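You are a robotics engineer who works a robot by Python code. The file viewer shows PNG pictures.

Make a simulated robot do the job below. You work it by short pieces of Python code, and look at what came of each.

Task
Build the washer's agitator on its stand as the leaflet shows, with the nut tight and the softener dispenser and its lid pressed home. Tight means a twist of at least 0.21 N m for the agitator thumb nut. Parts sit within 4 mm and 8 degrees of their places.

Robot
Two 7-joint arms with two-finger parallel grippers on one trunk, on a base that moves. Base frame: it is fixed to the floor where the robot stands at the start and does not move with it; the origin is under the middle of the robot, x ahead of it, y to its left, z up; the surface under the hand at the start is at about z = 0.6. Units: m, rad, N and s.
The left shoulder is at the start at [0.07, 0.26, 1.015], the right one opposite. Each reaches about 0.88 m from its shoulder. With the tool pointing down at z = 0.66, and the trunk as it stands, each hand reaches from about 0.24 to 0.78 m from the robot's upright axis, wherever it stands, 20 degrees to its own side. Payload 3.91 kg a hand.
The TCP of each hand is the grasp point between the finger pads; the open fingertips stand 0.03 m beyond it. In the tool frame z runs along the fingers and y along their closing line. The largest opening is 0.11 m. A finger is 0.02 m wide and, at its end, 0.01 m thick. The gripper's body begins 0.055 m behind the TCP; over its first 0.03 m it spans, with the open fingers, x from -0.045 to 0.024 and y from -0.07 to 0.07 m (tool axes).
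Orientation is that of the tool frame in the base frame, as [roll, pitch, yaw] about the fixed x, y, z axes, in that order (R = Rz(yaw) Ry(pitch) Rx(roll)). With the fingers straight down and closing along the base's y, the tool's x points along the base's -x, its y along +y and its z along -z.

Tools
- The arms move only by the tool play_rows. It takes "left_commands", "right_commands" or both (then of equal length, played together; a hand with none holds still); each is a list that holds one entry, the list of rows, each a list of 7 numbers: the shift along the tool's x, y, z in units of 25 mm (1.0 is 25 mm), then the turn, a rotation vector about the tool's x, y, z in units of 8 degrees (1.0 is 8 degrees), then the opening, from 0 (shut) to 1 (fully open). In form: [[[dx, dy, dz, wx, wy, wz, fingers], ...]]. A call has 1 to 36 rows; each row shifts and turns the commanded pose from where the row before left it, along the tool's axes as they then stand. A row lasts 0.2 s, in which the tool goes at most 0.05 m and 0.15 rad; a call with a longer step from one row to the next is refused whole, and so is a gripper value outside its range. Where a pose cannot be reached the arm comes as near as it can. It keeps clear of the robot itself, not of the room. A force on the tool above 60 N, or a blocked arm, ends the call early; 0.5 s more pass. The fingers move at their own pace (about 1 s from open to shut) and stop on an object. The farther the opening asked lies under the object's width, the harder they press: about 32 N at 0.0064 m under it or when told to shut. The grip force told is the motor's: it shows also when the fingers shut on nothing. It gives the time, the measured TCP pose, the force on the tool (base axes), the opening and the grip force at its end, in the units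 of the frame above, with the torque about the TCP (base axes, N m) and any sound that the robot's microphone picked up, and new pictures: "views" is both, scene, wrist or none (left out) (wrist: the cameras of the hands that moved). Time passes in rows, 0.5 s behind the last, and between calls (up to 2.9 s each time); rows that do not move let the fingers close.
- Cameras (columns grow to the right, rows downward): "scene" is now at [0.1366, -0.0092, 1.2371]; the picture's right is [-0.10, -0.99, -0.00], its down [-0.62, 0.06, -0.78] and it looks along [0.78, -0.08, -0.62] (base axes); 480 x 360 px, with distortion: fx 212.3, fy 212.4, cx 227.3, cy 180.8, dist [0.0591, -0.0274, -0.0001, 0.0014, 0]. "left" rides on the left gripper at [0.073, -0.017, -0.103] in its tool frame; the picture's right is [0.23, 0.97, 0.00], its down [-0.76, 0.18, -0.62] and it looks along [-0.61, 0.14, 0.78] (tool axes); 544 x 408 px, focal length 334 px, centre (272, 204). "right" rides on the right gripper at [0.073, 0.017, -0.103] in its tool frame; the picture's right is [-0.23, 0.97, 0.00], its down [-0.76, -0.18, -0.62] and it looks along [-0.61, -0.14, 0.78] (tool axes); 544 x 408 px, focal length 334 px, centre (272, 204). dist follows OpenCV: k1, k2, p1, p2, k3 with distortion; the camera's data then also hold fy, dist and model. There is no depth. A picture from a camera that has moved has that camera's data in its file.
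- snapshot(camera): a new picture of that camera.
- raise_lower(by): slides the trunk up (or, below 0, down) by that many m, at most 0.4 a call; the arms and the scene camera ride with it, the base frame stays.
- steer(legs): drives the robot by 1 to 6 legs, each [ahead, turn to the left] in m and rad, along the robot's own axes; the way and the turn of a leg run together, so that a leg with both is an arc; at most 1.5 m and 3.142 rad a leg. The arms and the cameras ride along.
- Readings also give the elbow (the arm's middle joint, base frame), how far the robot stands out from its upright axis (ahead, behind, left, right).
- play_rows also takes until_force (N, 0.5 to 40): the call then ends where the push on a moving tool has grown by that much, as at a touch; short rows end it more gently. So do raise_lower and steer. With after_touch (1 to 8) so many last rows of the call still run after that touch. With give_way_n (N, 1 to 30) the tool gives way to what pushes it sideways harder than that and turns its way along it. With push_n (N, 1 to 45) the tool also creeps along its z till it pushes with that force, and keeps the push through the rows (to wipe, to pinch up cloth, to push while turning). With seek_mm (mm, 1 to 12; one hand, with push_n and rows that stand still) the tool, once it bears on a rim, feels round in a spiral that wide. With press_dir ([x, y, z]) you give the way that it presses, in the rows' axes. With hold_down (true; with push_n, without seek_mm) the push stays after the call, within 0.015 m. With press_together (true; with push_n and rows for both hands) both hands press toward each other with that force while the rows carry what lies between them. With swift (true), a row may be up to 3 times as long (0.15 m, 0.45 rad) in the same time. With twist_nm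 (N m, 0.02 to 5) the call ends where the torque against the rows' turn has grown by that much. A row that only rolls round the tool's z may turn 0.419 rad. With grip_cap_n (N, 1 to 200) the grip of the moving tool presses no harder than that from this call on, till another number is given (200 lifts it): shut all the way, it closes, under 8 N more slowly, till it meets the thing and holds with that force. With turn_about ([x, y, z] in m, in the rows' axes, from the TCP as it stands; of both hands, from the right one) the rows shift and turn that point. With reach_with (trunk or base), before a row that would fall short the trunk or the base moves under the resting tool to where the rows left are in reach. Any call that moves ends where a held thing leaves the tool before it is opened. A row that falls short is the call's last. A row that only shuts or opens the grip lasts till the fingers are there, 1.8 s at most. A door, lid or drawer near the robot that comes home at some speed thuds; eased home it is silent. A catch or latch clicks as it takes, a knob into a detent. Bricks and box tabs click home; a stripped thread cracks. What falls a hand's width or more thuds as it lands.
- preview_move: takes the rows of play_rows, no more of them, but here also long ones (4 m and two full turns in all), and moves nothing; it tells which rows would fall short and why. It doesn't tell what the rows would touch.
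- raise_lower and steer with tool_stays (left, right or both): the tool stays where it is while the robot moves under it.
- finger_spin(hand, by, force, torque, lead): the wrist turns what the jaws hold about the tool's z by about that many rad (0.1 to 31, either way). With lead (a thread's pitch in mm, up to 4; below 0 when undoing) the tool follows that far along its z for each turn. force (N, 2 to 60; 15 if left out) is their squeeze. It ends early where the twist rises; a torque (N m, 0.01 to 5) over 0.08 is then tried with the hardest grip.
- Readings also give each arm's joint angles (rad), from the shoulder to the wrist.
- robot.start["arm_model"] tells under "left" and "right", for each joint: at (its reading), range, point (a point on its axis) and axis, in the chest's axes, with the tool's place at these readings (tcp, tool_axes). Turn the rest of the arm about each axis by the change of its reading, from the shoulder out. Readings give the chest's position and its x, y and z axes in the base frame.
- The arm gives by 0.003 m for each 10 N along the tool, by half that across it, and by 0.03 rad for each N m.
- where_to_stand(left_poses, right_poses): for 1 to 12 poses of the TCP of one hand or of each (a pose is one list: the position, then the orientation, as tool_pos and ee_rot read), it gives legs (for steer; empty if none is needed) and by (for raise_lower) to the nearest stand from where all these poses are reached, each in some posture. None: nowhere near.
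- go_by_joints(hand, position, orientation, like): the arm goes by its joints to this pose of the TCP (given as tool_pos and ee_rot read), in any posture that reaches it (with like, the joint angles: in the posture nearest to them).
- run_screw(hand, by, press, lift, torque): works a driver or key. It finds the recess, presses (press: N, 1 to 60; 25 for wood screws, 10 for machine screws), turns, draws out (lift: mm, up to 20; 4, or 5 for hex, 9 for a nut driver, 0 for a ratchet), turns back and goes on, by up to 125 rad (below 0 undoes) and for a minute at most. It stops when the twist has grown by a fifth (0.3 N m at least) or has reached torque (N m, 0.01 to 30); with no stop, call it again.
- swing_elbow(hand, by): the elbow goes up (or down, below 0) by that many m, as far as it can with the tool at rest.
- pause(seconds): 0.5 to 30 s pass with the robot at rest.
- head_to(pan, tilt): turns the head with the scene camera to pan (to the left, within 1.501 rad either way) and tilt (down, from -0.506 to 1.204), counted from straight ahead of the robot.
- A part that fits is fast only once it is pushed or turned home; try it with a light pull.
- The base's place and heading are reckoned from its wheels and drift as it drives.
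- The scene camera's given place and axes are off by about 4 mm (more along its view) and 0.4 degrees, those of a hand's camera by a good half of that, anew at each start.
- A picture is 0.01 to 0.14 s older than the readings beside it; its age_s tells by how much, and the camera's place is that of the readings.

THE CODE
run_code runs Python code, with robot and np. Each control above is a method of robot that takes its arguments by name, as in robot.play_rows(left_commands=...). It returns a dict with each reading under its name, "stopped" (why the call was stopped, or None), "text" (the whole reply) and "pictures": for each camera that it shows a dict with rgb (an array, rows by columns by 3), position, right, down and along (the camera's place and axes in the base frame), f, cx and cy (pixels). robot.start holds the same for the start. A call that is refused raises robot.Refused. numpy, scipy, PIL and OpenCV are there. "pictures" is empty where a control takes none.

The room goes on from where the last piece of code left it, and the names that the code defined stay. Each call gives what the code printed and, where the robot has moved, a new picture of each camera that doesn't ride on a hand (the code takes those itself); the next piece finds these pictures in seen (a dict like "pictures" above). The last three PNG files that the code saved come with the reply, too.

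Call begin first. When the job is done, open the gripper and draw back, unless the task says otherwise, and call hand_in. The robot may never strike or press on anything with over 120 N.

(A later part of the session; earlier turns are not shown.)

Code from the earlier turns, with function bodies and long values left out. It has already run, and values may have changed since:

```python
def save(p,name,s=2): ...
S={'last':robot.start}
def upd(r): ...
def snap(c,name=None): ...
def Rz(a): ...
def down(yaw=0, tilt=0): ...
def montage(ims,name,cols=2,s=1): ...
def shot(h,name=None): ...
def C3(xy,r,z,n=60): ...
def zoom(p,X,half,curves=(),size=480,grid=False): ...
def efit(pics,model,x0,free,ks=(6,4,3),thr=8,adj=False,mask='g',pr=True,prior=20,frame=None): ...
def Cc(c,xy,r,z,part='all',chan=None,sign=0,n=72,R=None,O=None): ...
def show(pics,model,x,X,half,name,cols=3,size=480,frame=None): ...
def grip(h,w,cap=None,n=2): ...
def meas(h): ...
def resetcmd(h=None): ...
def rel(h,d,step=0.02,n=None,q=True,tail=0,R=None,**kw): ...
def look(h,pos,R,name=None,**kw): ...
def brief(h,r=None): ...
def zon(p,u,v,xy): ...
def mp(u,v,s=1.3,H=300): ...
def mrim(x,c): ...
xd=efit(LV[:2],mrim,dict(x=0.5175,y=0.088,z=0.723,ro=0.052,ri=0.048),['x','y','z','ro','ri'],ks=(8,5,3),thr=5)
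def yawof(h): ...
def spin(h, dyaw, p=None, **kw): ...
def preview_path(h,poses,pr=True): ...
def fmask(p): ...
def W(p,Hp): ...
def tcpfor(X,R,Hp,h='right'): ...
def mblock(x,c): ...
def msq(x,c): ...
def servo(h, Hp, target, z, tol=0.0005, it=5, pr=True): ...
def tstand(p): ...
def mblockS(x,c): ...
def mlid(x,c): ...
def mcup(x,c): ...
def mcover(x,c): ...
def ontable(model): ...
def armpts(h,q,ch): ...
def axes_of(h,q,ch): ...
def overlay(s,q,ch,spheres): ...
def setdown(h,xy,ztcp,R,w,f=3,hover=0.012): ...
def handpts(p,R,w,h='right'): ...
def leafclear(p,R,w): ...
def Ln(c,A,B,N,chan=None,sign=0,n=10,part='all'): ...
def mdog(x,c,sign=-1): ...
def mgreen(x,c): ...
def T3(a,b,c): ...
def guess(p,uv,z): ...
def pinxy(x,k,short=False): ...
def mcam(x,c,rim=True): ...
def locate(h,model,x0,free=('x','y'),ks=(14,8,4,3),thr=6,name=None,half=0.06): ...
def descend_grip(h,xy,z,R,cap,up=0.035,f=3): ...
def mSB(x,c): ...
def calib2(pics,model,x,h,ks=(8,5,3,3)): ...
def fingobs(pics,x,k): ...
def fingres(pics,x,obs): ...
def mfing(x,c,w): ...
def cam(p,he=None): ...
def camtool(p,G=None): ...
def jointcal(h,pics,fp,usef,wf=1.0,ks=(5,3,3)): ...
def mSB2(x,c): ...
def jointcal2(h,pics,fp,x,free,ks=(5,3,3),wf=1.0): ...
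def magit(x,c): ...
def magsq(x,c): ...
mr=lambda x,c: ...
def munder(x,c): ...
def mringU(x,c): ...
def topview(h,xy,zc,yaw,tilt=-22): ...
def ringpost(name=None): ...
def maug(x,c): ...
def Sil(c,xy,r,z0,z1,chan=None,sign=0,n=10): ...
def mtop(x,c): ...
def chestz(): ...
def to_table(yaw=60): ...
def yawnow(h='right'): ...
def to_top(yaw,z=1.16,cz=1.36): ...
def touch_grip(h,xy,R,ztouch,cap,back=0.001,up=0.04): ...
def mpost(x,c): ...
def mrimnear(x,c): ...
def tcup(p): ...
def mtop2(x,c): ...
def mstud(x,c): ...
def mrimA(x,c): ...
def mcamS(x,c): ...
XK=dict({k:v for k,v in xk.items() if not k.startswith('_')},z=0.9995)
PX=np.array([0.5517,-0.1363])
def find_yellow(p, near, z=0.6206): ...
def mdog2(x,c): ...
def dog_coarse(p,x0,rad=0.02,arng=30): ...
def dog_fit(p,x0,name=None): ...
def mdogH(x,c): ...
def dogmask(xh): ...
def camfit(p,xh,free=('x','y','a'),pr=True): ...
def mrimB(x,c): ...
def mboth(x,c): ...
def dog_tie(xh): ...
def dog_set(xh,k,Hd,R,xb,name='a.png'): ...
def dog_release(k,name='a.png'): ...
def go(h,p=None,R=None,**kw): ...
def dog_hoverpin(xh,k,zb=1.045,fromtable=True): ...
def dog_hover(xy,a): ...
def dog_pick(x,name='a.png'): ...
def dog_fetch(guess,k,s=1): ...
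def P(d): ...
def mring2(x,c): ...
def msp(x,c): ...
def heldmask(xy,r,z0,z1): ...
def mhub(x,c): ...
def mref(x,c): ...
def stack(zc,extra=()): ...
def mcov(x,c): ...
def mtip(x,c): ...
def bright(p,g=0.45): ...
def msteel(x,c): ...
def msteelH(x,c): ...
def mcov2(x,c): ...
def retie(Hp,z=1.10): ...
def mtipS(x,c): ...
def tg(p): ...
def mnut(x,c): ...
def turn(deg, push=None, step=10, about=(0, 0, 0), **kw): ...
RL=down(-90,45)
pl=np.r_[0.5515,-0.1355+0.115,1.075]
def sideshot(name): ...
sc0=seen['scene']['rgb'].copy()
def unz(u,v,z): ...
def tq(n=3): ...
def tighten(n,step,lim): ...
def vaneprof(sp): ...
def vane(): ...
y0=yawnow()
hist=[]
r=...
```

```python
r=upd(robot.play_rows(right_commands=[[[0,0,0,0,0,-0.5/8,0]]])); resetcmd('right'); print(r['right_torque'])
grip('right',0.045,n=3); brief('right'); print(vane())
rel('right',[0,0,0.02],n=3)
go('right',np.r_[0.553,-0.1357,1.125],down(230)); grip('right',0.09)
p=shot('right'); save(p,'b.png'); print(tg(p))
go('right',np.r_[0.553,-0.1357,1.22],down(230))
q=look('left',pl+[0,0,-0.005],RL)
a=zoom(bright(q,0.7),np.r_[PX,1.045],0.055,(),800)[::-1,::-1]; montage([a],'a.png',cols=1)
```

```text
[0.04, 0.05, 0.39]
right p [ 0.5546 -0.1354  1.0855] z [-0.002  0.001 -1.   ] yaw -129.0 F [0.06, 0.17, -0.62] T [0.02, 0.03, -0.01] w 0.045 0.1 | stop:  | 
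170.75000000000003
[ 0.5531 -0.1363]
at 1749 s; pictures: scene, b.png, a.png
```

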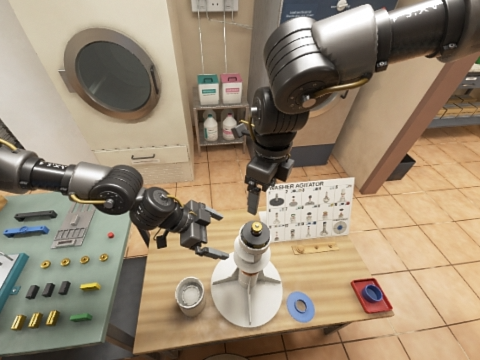

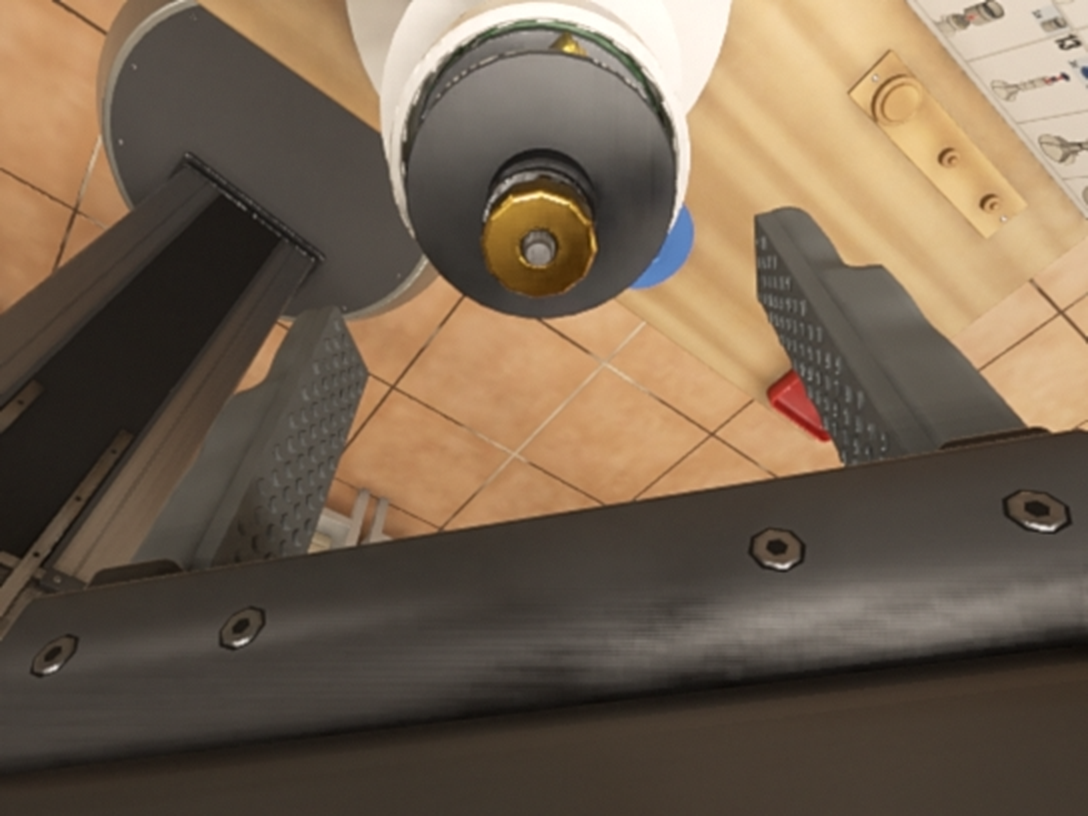

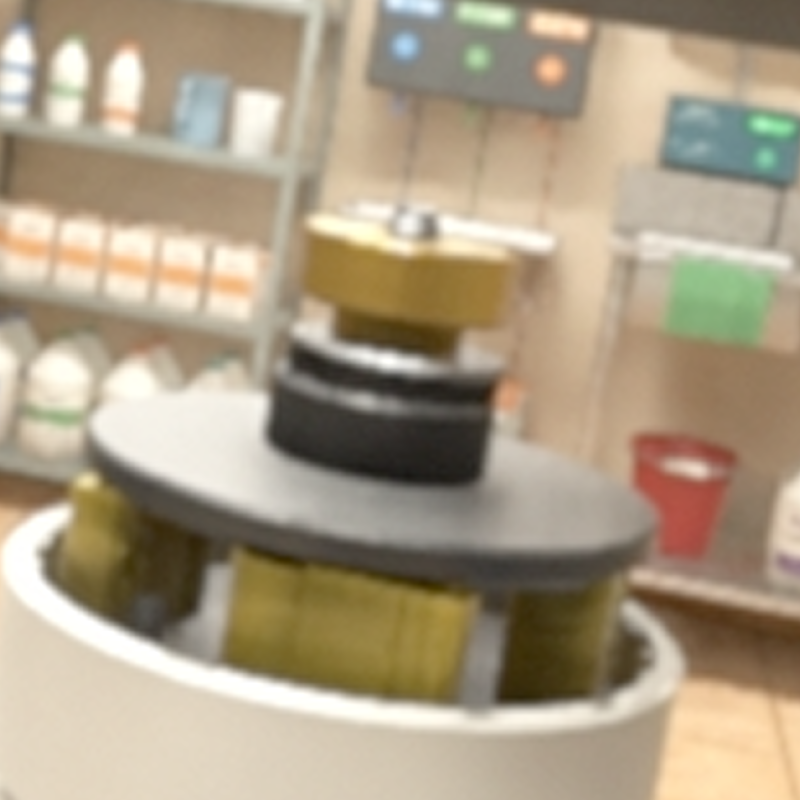

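```python
sp=snap('scene'); s0=dict(sp); s0['rgb']=sc0; s0['position']=sp['position']-np.array([0,0,chestz()-1.3586])
from scipy.ndimage import gaussian_filter1d as gf
for k in (s0,sp):
    t,v=vaneprof(k); d=gf(v,2)-gf(v,20); m=(t>140)&(t<215); print('vane',t[m][np.argmin(d[m])])
c=cam(q)
ims=[]
for da in (0,-5):
    cur=[]
    for j in (0,1,2):
        xk=dict(XK,x=0.553,y=-0.1357,a=XK['a']+da); h=pinxy(xk,j); th=xk['a']+90*j
        cur+=[np.vstack([cv[0] for cv in mdog2(dict(x=h[0],y=h[1],z=1.028,a=th+90-4),c)[2:6]]+[C3(h,0.0068,1.022,24)])]
    ims.append(zoom(bright(q,0.7),np.r_[PX,1.025],0.05,cur,900)[::-1,::-1][250:650])
montage(ims,'a.png',cols=1)
```

```text
vane 175.25000000000003
vane 170.75000000000003
at 1749 s; pictures: a.png
```

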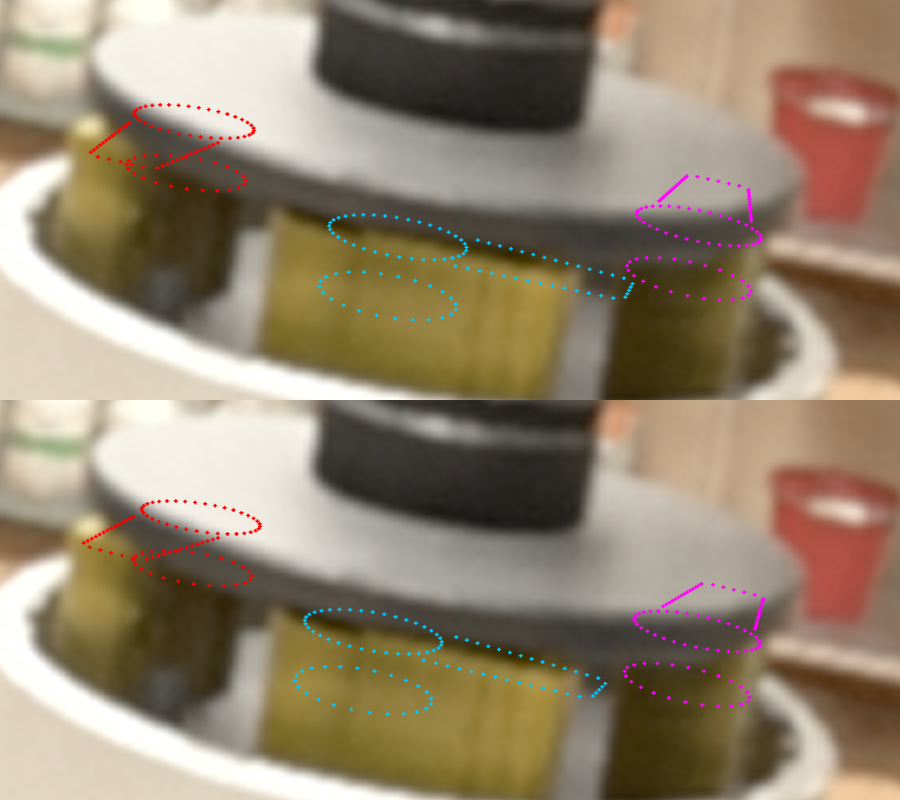

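```python
go('left',pl+[0,0.08,0.02],RL)
spin('right',-140,[0.54,-0.42,1.25])
print(yawnow())
go('left',[0.53,0.13,1.05],down(-90))
print(preview_path('left',[([0.525,0.10,0.85],down(-90)),([0.525,0.09,0.70],down(-90))]))
p1=look('left',[0.525,0.10,0.84],down(-90)); brief('left'); print(S['last']['left_elbow'],S['last']['left_joint angles'])
save(p1,'b.png')
xd=efit([p1],mrim,dict(xd,x=0.525,y=0.091),['x','y'],ks=(12,6,4,3),mask=fmask,thr=5)
show([p1],mrim,xd,[xd['x'],xd['y'],0.70],0.08,'a.png',size=800)
```

```text
89.81534848144682
7 every row is in reach
True
left p [0.522  0.1003 0.8375] z [-0.001 -0.004 -1.   ] yaw -90.1 F [-0.16, 0.12, -0.36] T [0.02, -0.05, 0.0] w 0.11 0.1 | stop:  | 
[0.5757, 0.2892, 1.2409] [1.288, 0.283, -2.173, 1.759, -0.935, -0.386, 1.581]
{'x': 0.5241, 'y': 0.0903} med 0.26 inl 110/139
at 1760 s; pictures: scene, b.png, a.png
```

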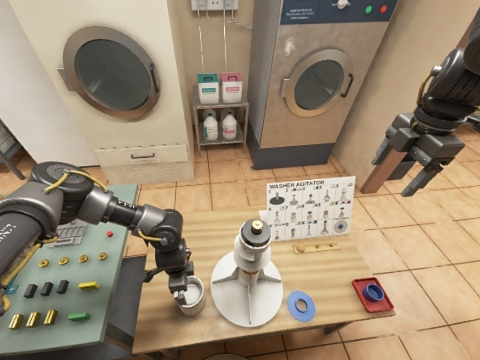

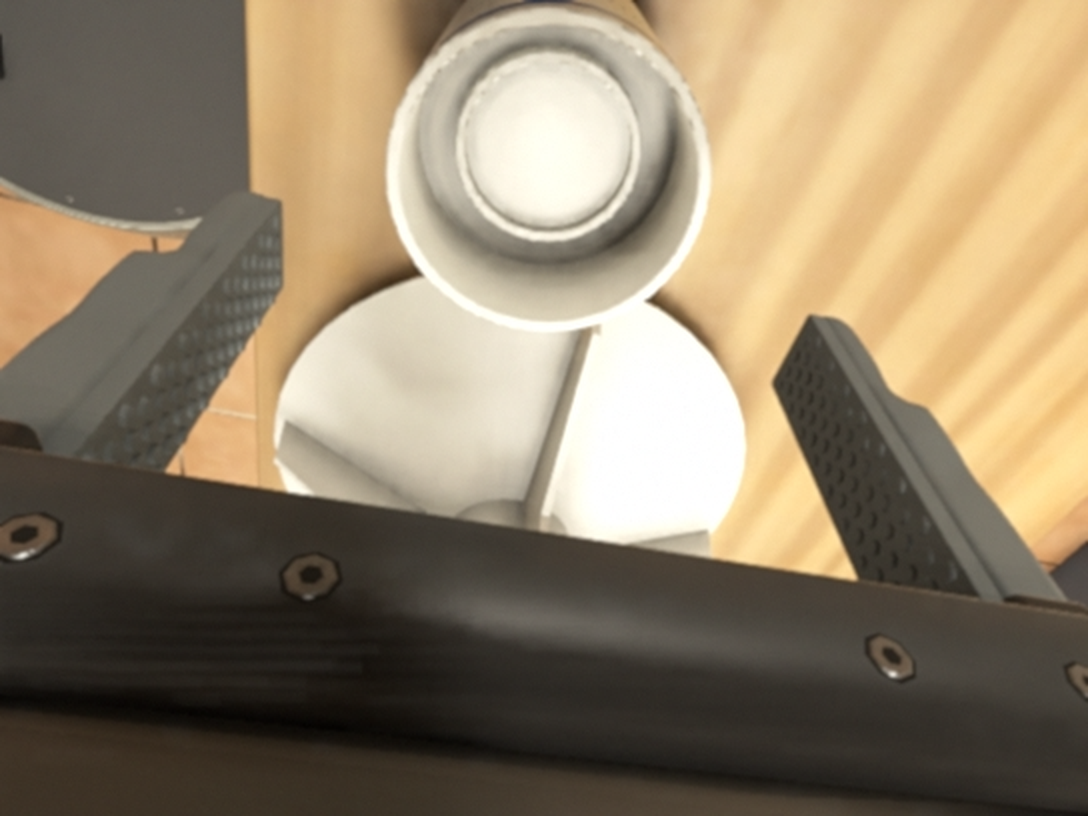

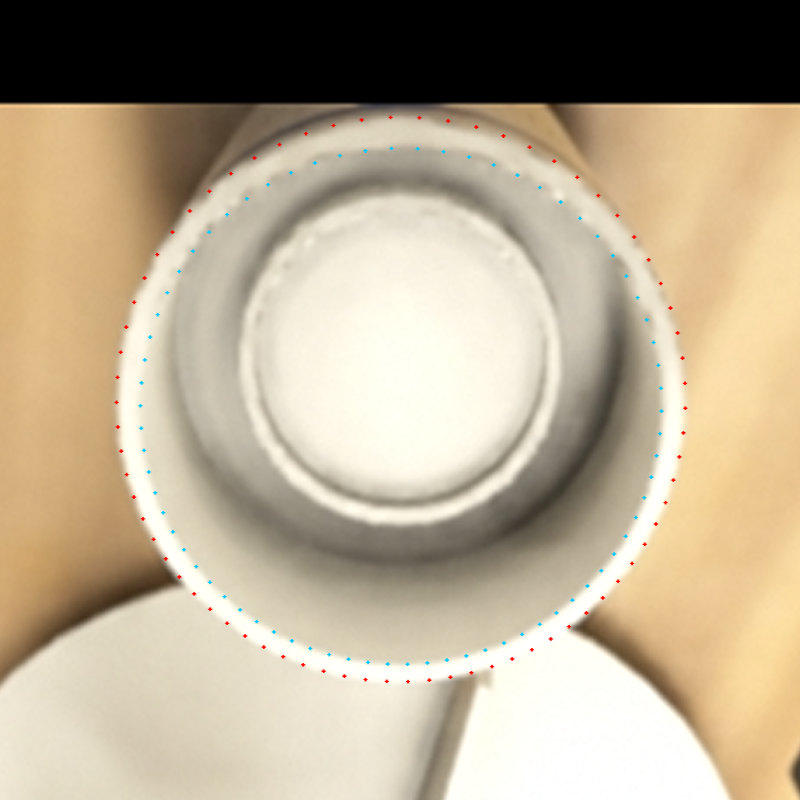

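```python
pa=look('left',[0.524,0.135,0.80],down(-90))
pb=look('left',[0.555,0.105,0.80],down(-170))
pc=look('left',[0.50,0.11,0.80],down(-30))
def mdisp(x,c):
    xy=[x['x'],x['y']]
    return [Cc(c,xy,x['ro'],x['z'],'far',[0.3,0.5,1],-1),Cc(c,xy,x['ri'],x['z'],'far',[1,1,1],1),Cc(c,xy,x['ro'],x['z'],'near',[1,1,1],-1),
            Cc(c,xy,x['rs'],x['zs'],'far',[1,1,1],-1),Cc(c,xy,x['rsi'],x['zs'],'far',[1,1,1],1),Cc(c,xy,x['ri'],x['zf'],'far',[1,1,1],1),Cc(c,xy,x['rl'],0.6005,'near',[1,1,1],-1)]
xD=dict(x=0.5241,y=0.0903,z=0.7222,ro=0.0521,ri=0.0478,rs=0.0345,rsi=0.031,zs=0.685,zf=0.678,rl=0.052)
show([p1,pa,pb,pc],mdisp,xD,[0.524,0.09,0.69],0.08,'a.png',size=600,cols=2)
```

```text
at 1769 s; pictures: scene, a.png
```

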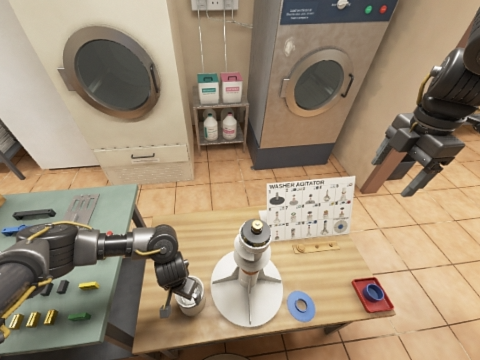

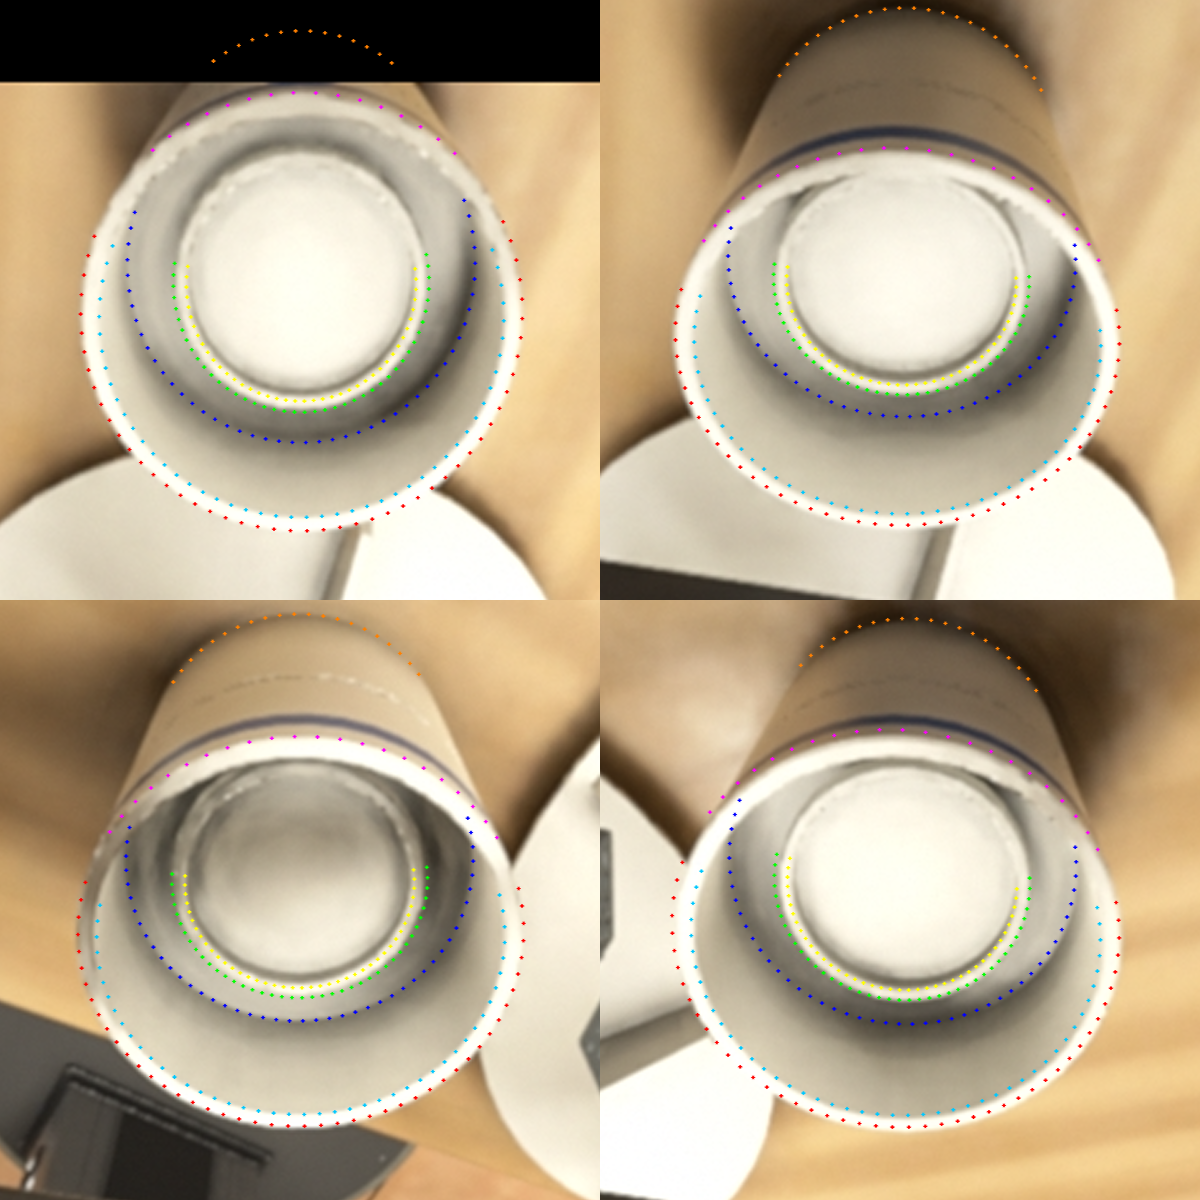

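```python
xD=efit([p1,pa,pb,pc],mdisp,xD,['x','y','z','ro','ri','rs','rsi','zs','zf','rl'],ks=(4,3,2),mask=fmask,thr=4,adj=True)
for q in (p1,pa,pb,pc):
    q.pop('adj',None)
    efit([q],mdisp,xD,['x','y'],ks=(3,2),mask=fmask,thr=4)
```

```text
{'x': 0.5247, 'y': 0.0905, 'z': 0.7229, 'ro': 0.0519, 'ri': 0.0476, 'rs': 0.0341, 'rsi': 0.0306, 'zs': 0.6835, 'zf': 0.6814, 'rl': 0.0518} med 0.24 inl 793/871
{'x': 0.5241, 'y': 0.0904} med 0.21 inl 184/200
{'x': 0.524, 'y': 0.0896} med 0.40 inl 198/224
{'x': 0.5241, 'y': 0.0906} med 0.32 inl 181/205
{'x': 0.5252, 'y': 0.0908} med 0.21 inl 201/220
at 1769 s; pictures: none, as the robot has not moved
```

```python
RL=down(-90)
print(preview_path('left',[([0.5245,0.0904,0.76],RL),([0.5245,0.0904,0.715],RL),([0.5245,0.0904,1.22],RL),([0.553,-0.136,1.22],RL),([0.553,-0.136,1.10],RL)]))
go('left',[0.5245,0.0904,0.79],RL)
go('left',[0.5245,0.0904,0.762],RL)
def tgd(p):
    x=efit([p],lambda x,c:mdisp(x,c)[:5],xD,['x','y'],ks=(5,3,2),mask=fmask,thr=4,pr=False); S['lastfit']=x; return np.array([x['x'],x['y']])
p,d=servo('left',[0,0,-0.03],tgd,0.730,tol=0.0008,it=6); print(S['lastfit']['_n']); brief('left')
save(p,'b.png')
```

```text
22 every row is in reach
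True
  servo [-0.24  0.81 -0.81]
  servo [ 0.46  0.85 -0.62]
  servo [0.16 0.58 0.26]
139
left p [0.524  0.0902 0.7598] z [-0.002  0.002 -1.   ] yaw -90.0 F [-0.2, 0.0, -0.2] T [0.01, 0.01, 0.01] w 0.11 0.1 | stop:  |
at 1774 s; pictures: scene, b.png
```

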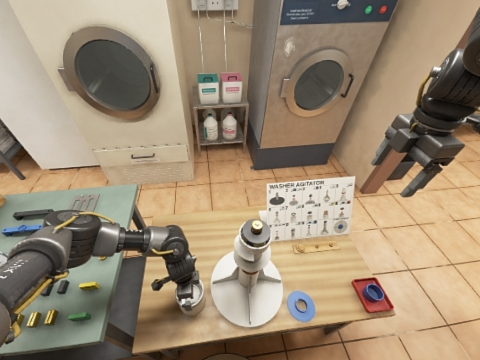

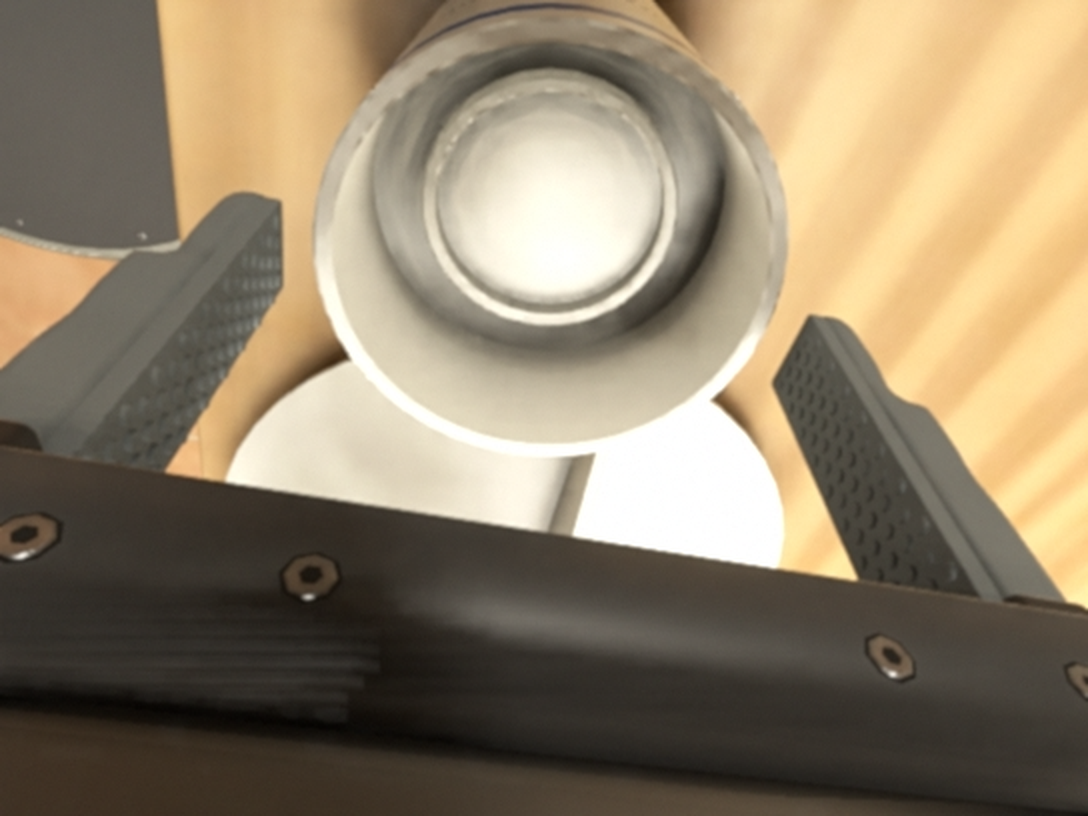

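```python
r=rel('left',[0,0,-0.048],n=16,until_force=3,q=False)
assert not r['stopped']
p=shot('left'); print(W(p,[0,0,-0.03]),tgd(p))
grip('left',0.0,cap=200,n=3); brief('left'); z0=meas('left')[0][2]
rel('left',[0,0,0.01],n=3); rel('left',[0,0,0.04],n=3,tail=3,q=False)
p=shot('left'); save(p,'b.png')
hd=efit([p],lambda x,c:mdisp(x,c)[:5],dict(xD,x=0,y=0,z=xD['z']-z0,zs=xD['zs']-z0,zf=xD['zf']-z0),['x','y'],frame='H',mask=fmask,ks=(6,4,3),thr=4)
show([p],lambda x,c:mdisp(x,c)[:5],hd,[0,0,-0.01],0.06,'a.png',size=700,frame='H'); print(z0)
```

```text
left p [0.5247 0.0903 0.7133] z [-0.001  0.001 -1.   ] yaw -90.0 F [0.0, -0.8, 0.0] T [0.03, 0.0, 0.01] w 0.11 0.1 | stop:  | 
[0.5246 0.09   0.6835] [0.5245 0.089 ]
left p [0.5244 0.0904 0.7127] z [-0.002  0.002 -1.   ] yaw -90.0 F [-0.45, 0.14, 0.54] T [-0.04, 0.0, 0.01] w 0.1026 32.1 | stop:  | 
left p [0.5245 0.0901 0.7619] z [-0.002  0.002 -1.   ] yaw -90.0 F [-0.08, 0.03, -1.63] T [0.01, 0.03, 0.03] w 0.1026 32.0 | stop:  | 
{'x': -0.0002, 'y': 0.0001} med 0.32 inl 75/106
0.7126920333148286
at 1781 s; pictures: scene, b.png, a.png
```

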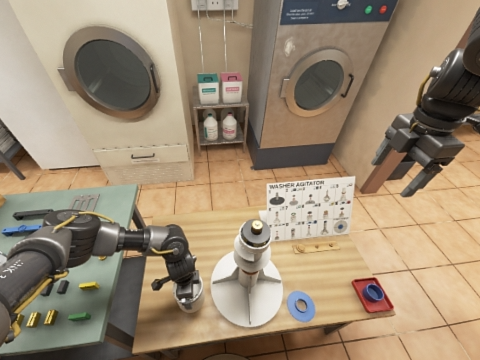

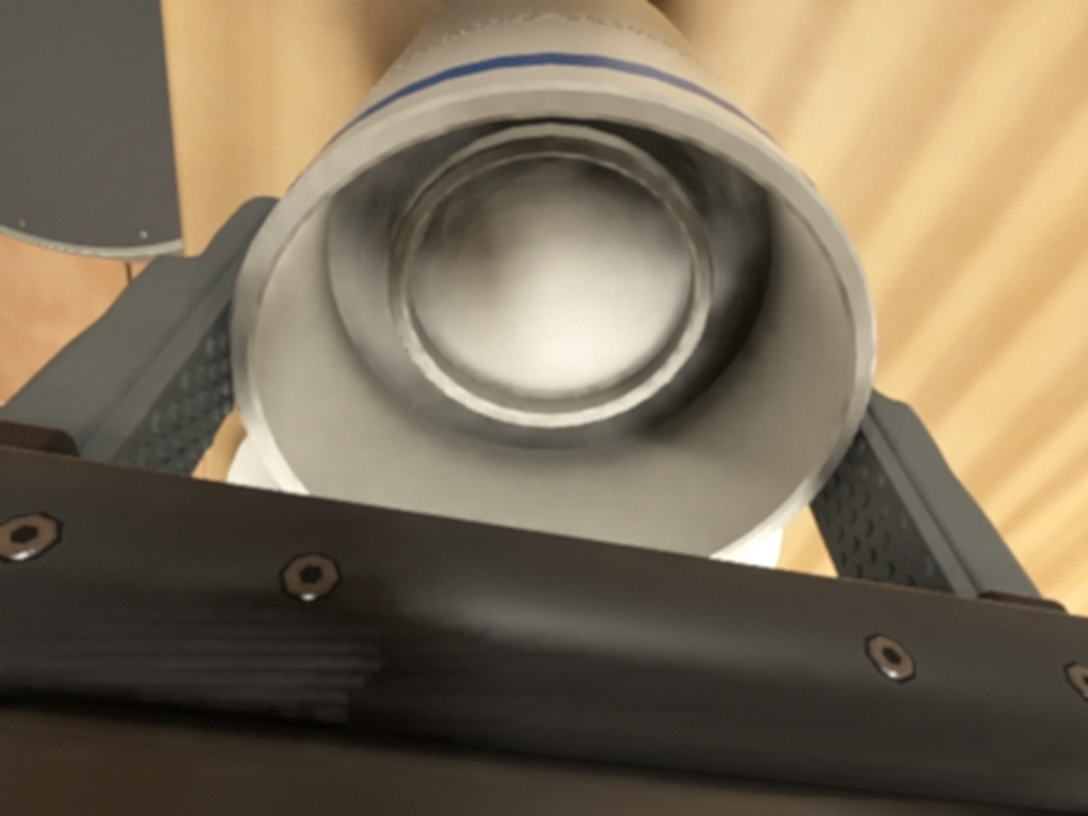

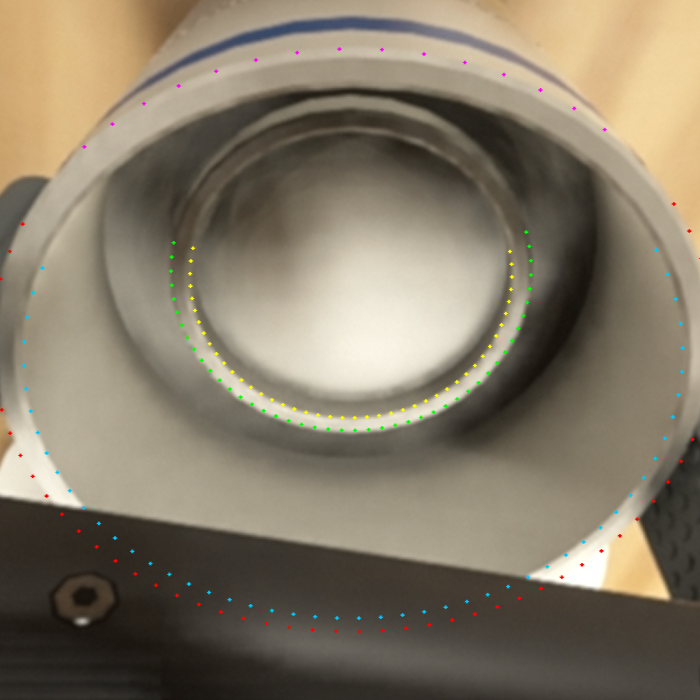

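```python
HD=[0.0,0.0001,0.6005-z0]
go('left',[0.5245,0.10,1.23],RL,step=0.03)
go('left',[0.5535,-0.136,1.23],RL,step=0.025)
go('left',tcpfor([0.5535,-0.136,1.078],RL,HD,'left'),RL,step=0.01); brief('left')
def sidepose(yaw,d=0.125,z=1.045,tilt=42,c=(0.5535,-0.136)):
    return np.r_[np.array(c)-Rz(yaw)[:2,0]*d,z],down(yaw,tilt)
pa_,Ra_=sidepose(55); pb_,Rb_=sidepose(125)
print(preview_path('right',[([0.50,-0.36,1.12],down(70,30)),(pa_,Ra_),sidepose(90,0.14),(pb_,Rb_)]))
```

```text
left p [ 0.5549 -0.1365  1.1876] z [-0.002  0.002 -1.   ] yaw -90.0 F [0.1, -0.2, -1.5] T [0.0, -0.01, 0.0] w 0.1026 32.0 | stop:  | 
15 every row is in reach
True
at 1788 s; pictures: scene
```

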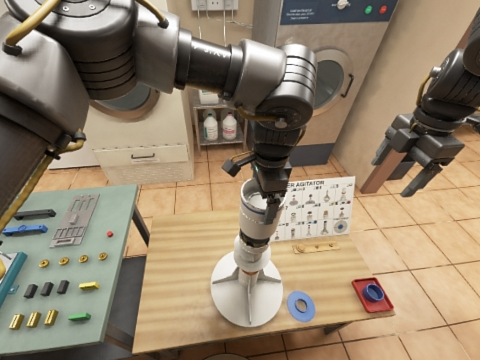

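```python
grip('right',0.11)
go('right',[0.50,-0.36,1.12],down(70,30))
pa=look('right',pa_,Ra_)
r=rel('left',[0,0,-0.034],n=12,until_force=3,q=False); assert not r['stopped']
upd(robot.pause(seconds=0.5))
pa=shot('right')
go('right',*sidepose(90,0.14)); pb=look('right',pb_,Rb_)
def mdo(x,c):
    xy=[x['x'],x['y']]
    return Sil(c,xy,x['r'],x['z']+0.004,x['z']+0.04,[1,1,1],0,n=14)+[Cc(c,xy,x['r'],x['z'],'near',[1,1,1],0)]
def mau(x,c):
    xy=[x['x'],x['y']]
    return Sil(c,xy,x['r'],x['z']-0.024,x['z']-0.003,[1,1,1],0,n=10)+[Cc(c,xy,x['r'],x['z'],'near',[1,1,1],-1),Cc(c,xy,x['ri'],x['z'],'near',[1,1,1],1)]
XO=dict(x=0.555,y=-0.1365,z=meas('left')[0][2]+HD[2],r=0.0518); XA=dict(x=0.5545,y=-0.136,z=1.0172,r=0.0465,ri=0.0423)
montage([zoom(p,[0.554,-0.136,1.04],0.07,[cv[0][cv[3]] for cv in mdo(XO,cam(p))+mau(XA,cam(p))],700)[::-1,::-1] for p in (pa,pb)],'a.png')
```

```text
left p [ 0.5531 -0.135   1.1565] z [-0.002  0.002 -1.   ] yaw -90.0 F [0.6, 0.8, -1.7] T [0.0, 0.0, -0.01] w 0.1026 32.0 | stop:  |
at 1800 s; pictures: scene, a.png
```

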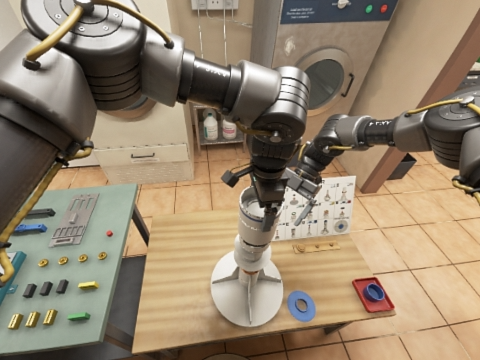

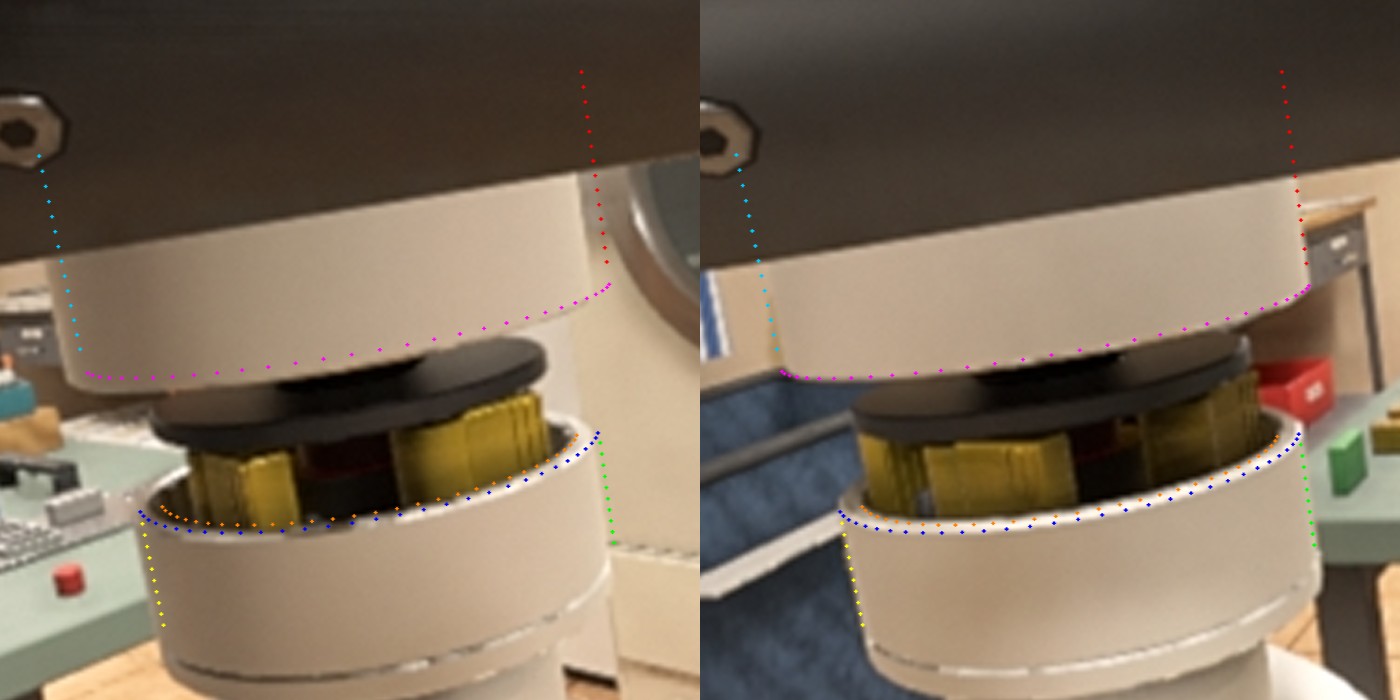

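```python
XO2=efit([pa,pb],mdo,dict(XO,x=0.5525,y=-0.1345),['x','y','z','r'],ks=(5,3,2),mask=fmask,thr=3)
XA2=efit([pa,pb],mau,XA,['x','y','z','r','ri'],ks=(4,3,2),mask=fmask,thr=3)
print('disp-auger mm',(XO2['x']-XA2['x'])*1e3,(XO2['y']-XA2['y'])*1e3,(XO2['z']-XA2['z'])*1e3)
for p in (pa,pb):
    a=efit([p],mdo,XO2,['x','y','z'],ks=(3,2),mask=fmask,thr=3); b=efit([p],mau,XA2,['x','y','z'],ks=(3,2),mask=fmask,thr=3)
    print('  single',np.round([(a[k]-b[k])*1e3 for k in 'xyz'],2))
montage([zoom(p,[0.554,-0.136,1.03],0.06,[cv[0][cv[3]] for cv in mdo(XO2,cam(p))+mau(XA2,cam(p))],700)[::-1,::-1] for p in (pa,pb)],'a.png')
```

```text
{'x': 0.5534, 'y': -0.1327, 'z': 1.0445, 'r': 0.0523} med 0.27 inl 52/70
{'x': 0.5538, 'y': -0.1343, 'z': 1.0165, 'r': 0.0472, 'ri': 0.0427} med 0.35 inl 98/136
disp-auger mm -0.36675226725613186 1.605924057207081 28.0501100278141
{'x': 0.5538, 'y': -0.1324, 'z': 1.0435} med 0.22 inl 37/39
{'x': 0.5551, 'y': -0.1331, 'z': 1.0154} med 0.34 inl 63/71
  single [-1.22  0.69 28.09]
{'x': 0.5533, 'y': -0.1322, 'z': 1.0446} med 0.30 inl 37/39
{'x': 0.5541, 'y': -0.1348, 'z': 1.0171} med 0.38 inl 65/80
  single [-0.85  2.57 27.51]
at 1800 s; pictures: a.png
```

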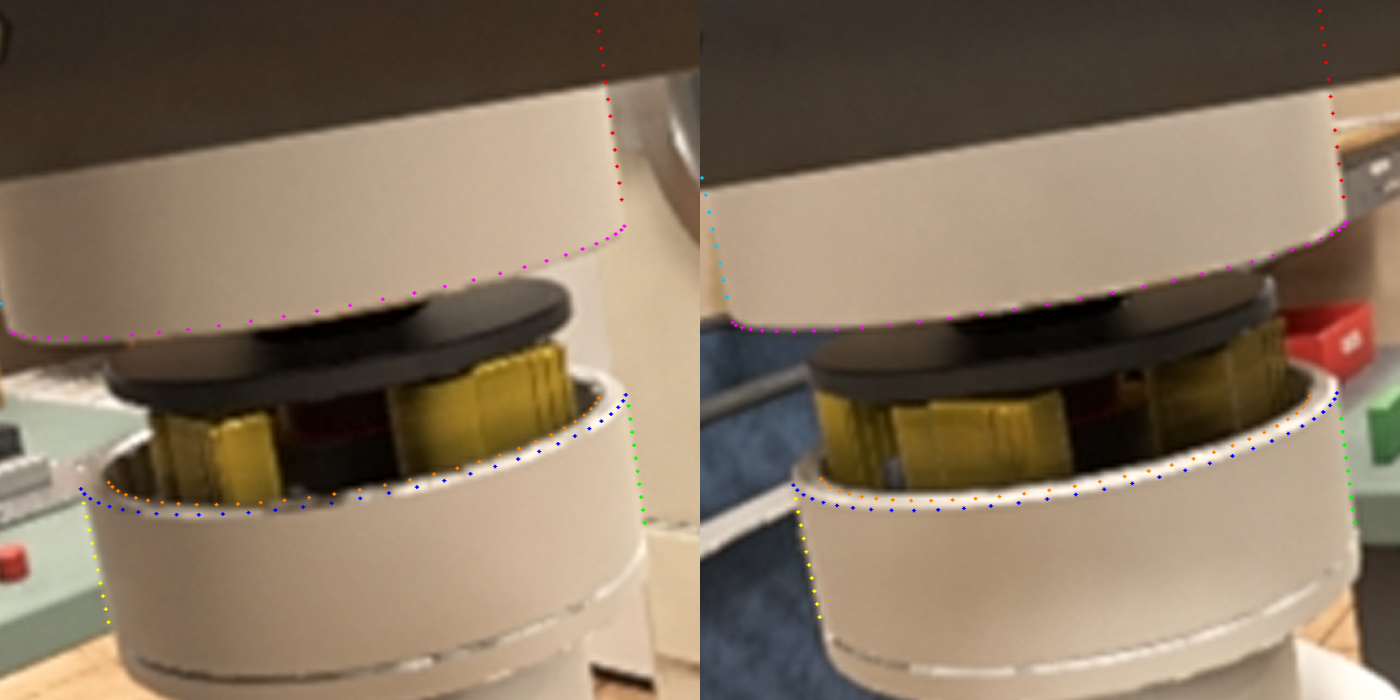

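```python
def relmeas(p):
    z=meas('left')[0][2]+HD[2]
    a=efit([p],mdo,dict(XO2,x=XA2['x'],y=XA2['y'],z=z),['x','y','z'],ks=(5,3,2),mask=fmask,thr=3,pr=False)
    def mau2(x,c):
        o=mau(x,c); return o[:2]+[Cc(c,[x['x'],x['y']],x['r'],x['z'],'near',[1,1,1],-1)]*(z>1.0205)
    b=efit([p],mau2,XA2,['x','y'],ks=(4,3,2),mask=fmask,thr=3,pr=False)
    p['fits']=(a,b); d=np.array([a[k]-b[k] for k in 'xy']); v=np.array([b['x'],b['y']])-cam(p)['position'][:2]; v/=np.linalg.norm(v); l=np.array([-v[1],v[0]])
    print('  rel',np.round(d*1e3,2),'lat %.2f'%(d@l*1e3),'z %.4f'%a['z'],a['_n'],b['_n']); return l,d@l
def twoview():
    y=yawnow(); A=[];b=[];ps=[]
    for k,(pp,RR) in enumerate([(pb_,Rb_),(pa_,Ra_)] if y>90 else [(pa_,Ra_),(pb_,Rb_)]):
        if k: go('right',*sidepose(90,0.14)); p=look('right',pp,RR)
        else: upd(robot.pause(seconds=0.5)); p=shot('right')
        l,e=relmeas(p); A.append(l); b.append(e); ps.append(p)
    d=np.linalg.solve(A,b); print('offset mm',np.round(d*1e3,2))
    montage([zoom(p,[0.554,-0.136,1.025],0.062,[cv[0][cv[3]] for cv in mdo(p['fits'][0],cam(p))+mau(p['fits'][1],cam(p))],600)[::-1,::-1] for p in ps],'a.png')
    return d
rel('left',[0.0004,-0.0019,0],n=2)
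r=rel('left',[0,0,-0.021],n=10,until_force=3,q=False)
d=twoview()
```

```text
left p [ 0.5538 -0.1371  1.1353] z [-0.002  0.003 -1.   ] yaw -90.0 F [0.1, 0.2, -1.4] T [0.02, -0.03, -0.04] w 0.1026 32.2 | stop:  | 
Traceback (most recent call last):
  File "code213", line 14, in twoview
    l,e=relmeas(p); A.append(l); b.append(e); ps.append(p)
        ~~~~~~~^^^
  File "code213", line 6, in relmeas
    b=efit([p],mau2,XA2,['x','y'],ks=(4,3,2),mask=fmask,thr=3,pr=False)
  File "code31", line 14, in efit
    for X,T,N,sel,chan,sign in model(x,c):
                               ~~~~~^^^^^
  File "code213", line 5, in mau2
    o=mau(x,c); return o[:2]+[Cc(c,[x['x'],x['y']],x['r'],x['z'],'near',[1,1,1],-1)]*(z>1.0205)
                             ~~~~~~~~~~~~~~~~~~~~~~~~~~~~~~~~~~~~~~~~~~~~~~~~~~~~~~~^^~~~~~~~~~
TypeError: can't multiply sequence by non-int of type 'numpy.bool'
at 1804 s; pictures: scene
```

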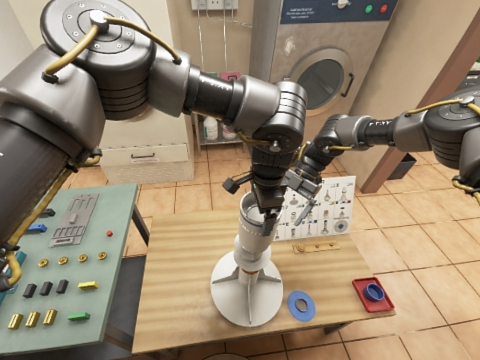

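```python
def relmeas(p):
    z=meas('left')[0][2]+HD[2]
    a=efit([p],mdo,dict(XO2,x=XA2['x'],y=XA2['y'],z=z),['x','y','z'],ks=(5,3,2),mask=fmask,thr=3,pr=False)
    b=efit([p],lambda x,c:mau(x,c)[:3 if z>1.0205 else 2],XA2,['x','y'],ks=(4,3,2),mask=fmask,thr=3,pr=False)
    p['fits']=(a,b); d=np.array([a[k]-b[k] for k in 'xy']); v=np.array([b['x'],b['y']])-cam(p)['position'][:2]; v/=np.linalg.norm(v); l=np.array([-v[1],v[0]])
    print('  rel',np.round(d*1e3,2),'lat %.2f'%(d@l*1e3),'z %.4f'%a['z'],a['_n'],b['_n']); return l,d@l
d=twoview()
```

```text
rel [-0.75 -0.85] lat 1.07 z 1.0226 52 13
  rel [-1.63 -2.06] lat -0.02 z 1.0232 50 15
offset mm [-0.71 -0.91]
at 1808 s; pictures: scene, a.png
```

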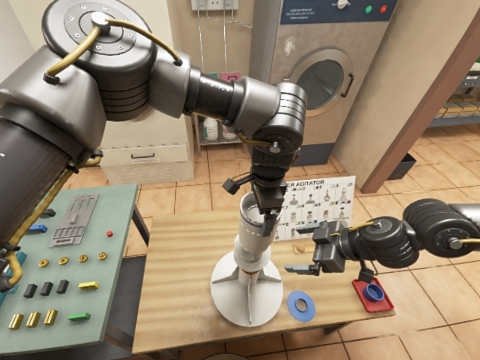

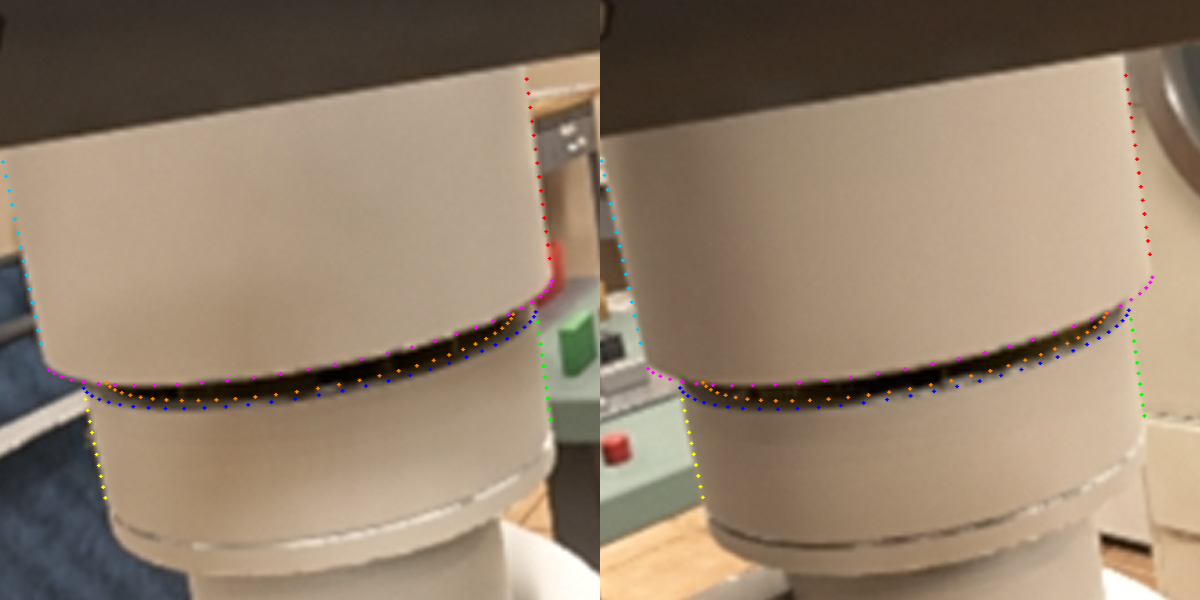

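```python
rel('left',[0.0006,0.0008,0],n=1)
r=rel('left',[0,0,-0.022],n=16,until_force=4,q=False)
print('bottom',meas('left')[0][2]+HD[2])
p=shot('right'); relmeas(p)
montage([zoom(p,[0.554,-0.136,1.015],0.065,(),700)[::-1,::-1]],'a.png',cols=1)
```

```text
left p [ 0.5543 -0.1361  1.1153] z [-0.002  0.002 -1.   ] yaw -90.1 F [0.1, -0.7, -1.1] T [-0.03, 0.02, 0.0] w 0.1026 31.9 | stop: stopped in row 16 (left hand): the force on the tool changed by as much as was asked; the commanded pose now lies on the row's line, as far along as the tool got | heard: snap
bottom 1.003122884875268
  rel [-0.98 -0.46] lat 0.47 z 1.0034 54 8
at 1812 s; pictures: scene, a.png
```

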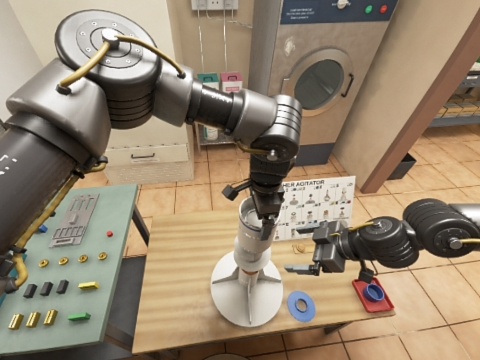

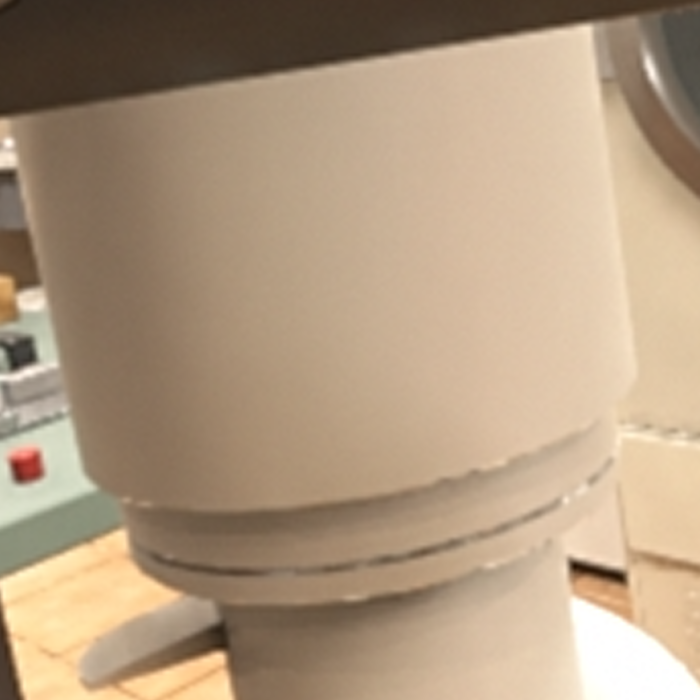

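```python
def heard(r): return [l for l in r['text'].split('\n') if 'heard' in l]
for i in range(12):
    r=rel('left',[0,0,-0.001],n=1,tail=2)
    F=r.get('left_mean force',r['left_ft_force']); print(i,'bottom %.4f'%(meas('left')[0][2]+HD[2]),F,r['left_torque'],heard(r))
    if F[2]>20 or r['stopped']: break
p=shot('right'); relmeas(p)
montage([zoom(p,[0.554,-0.136,1.015],0.065,(),700)[::-1,::-1]],'a.png',cols=1)
```

```text
0 bottom 1.0041 [-0.33, -0.35, 0.77] [0.01, -0.04, 0.0] []
1 bottom 1.0041 [0.41, 0.04, 2.7] [-0.03, -0.02, -0.03] []
2 bottom 1.0030 [-0.11, -0.1, 5.36] [0.05, 0.06, -0.01] []
3 bottom 1.0029 [-0.08, -0.33, 7.34] [0.02, 0.0, 0.0] []
4 bottom 1.0031 [0.11, 0.09, 9.73] [0.13, 0.04, -0.01] []
5 bottom 1.0029 [-0.01, 0.51, 11.41] [0.12, 0.08, -0.01] []
  (off its aim by [0.0008 0.0002 0.0078] )
6 bottom 1.0043 [-0.05, 0.56, 13.95] [0.1, 0.01, 0.0] []
  (off its aim by [0.001  0.0001 0.0086] )
7 bottom 1.0042 [-0.33, 0.73, 16.56] [0.14, 0.06, -0.02] []
  (off its aim by [0.0011 0.0008 0.01  ] )
8 bottom 1.0045 [-0.28, 0.33, 18.91] [0.15, 0.14, 0.0] []
  (off its aim by [0.0003 0.0001 0.0106] )
9 bottom 1.0041 [0.0, -0.04, 21.36] [0.13, 0.06, -0.02] []
  rel [2.4  2.12] lat -0.52 z 1.0026 53 6
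at 1820 s; pictures: scene, a.png
```

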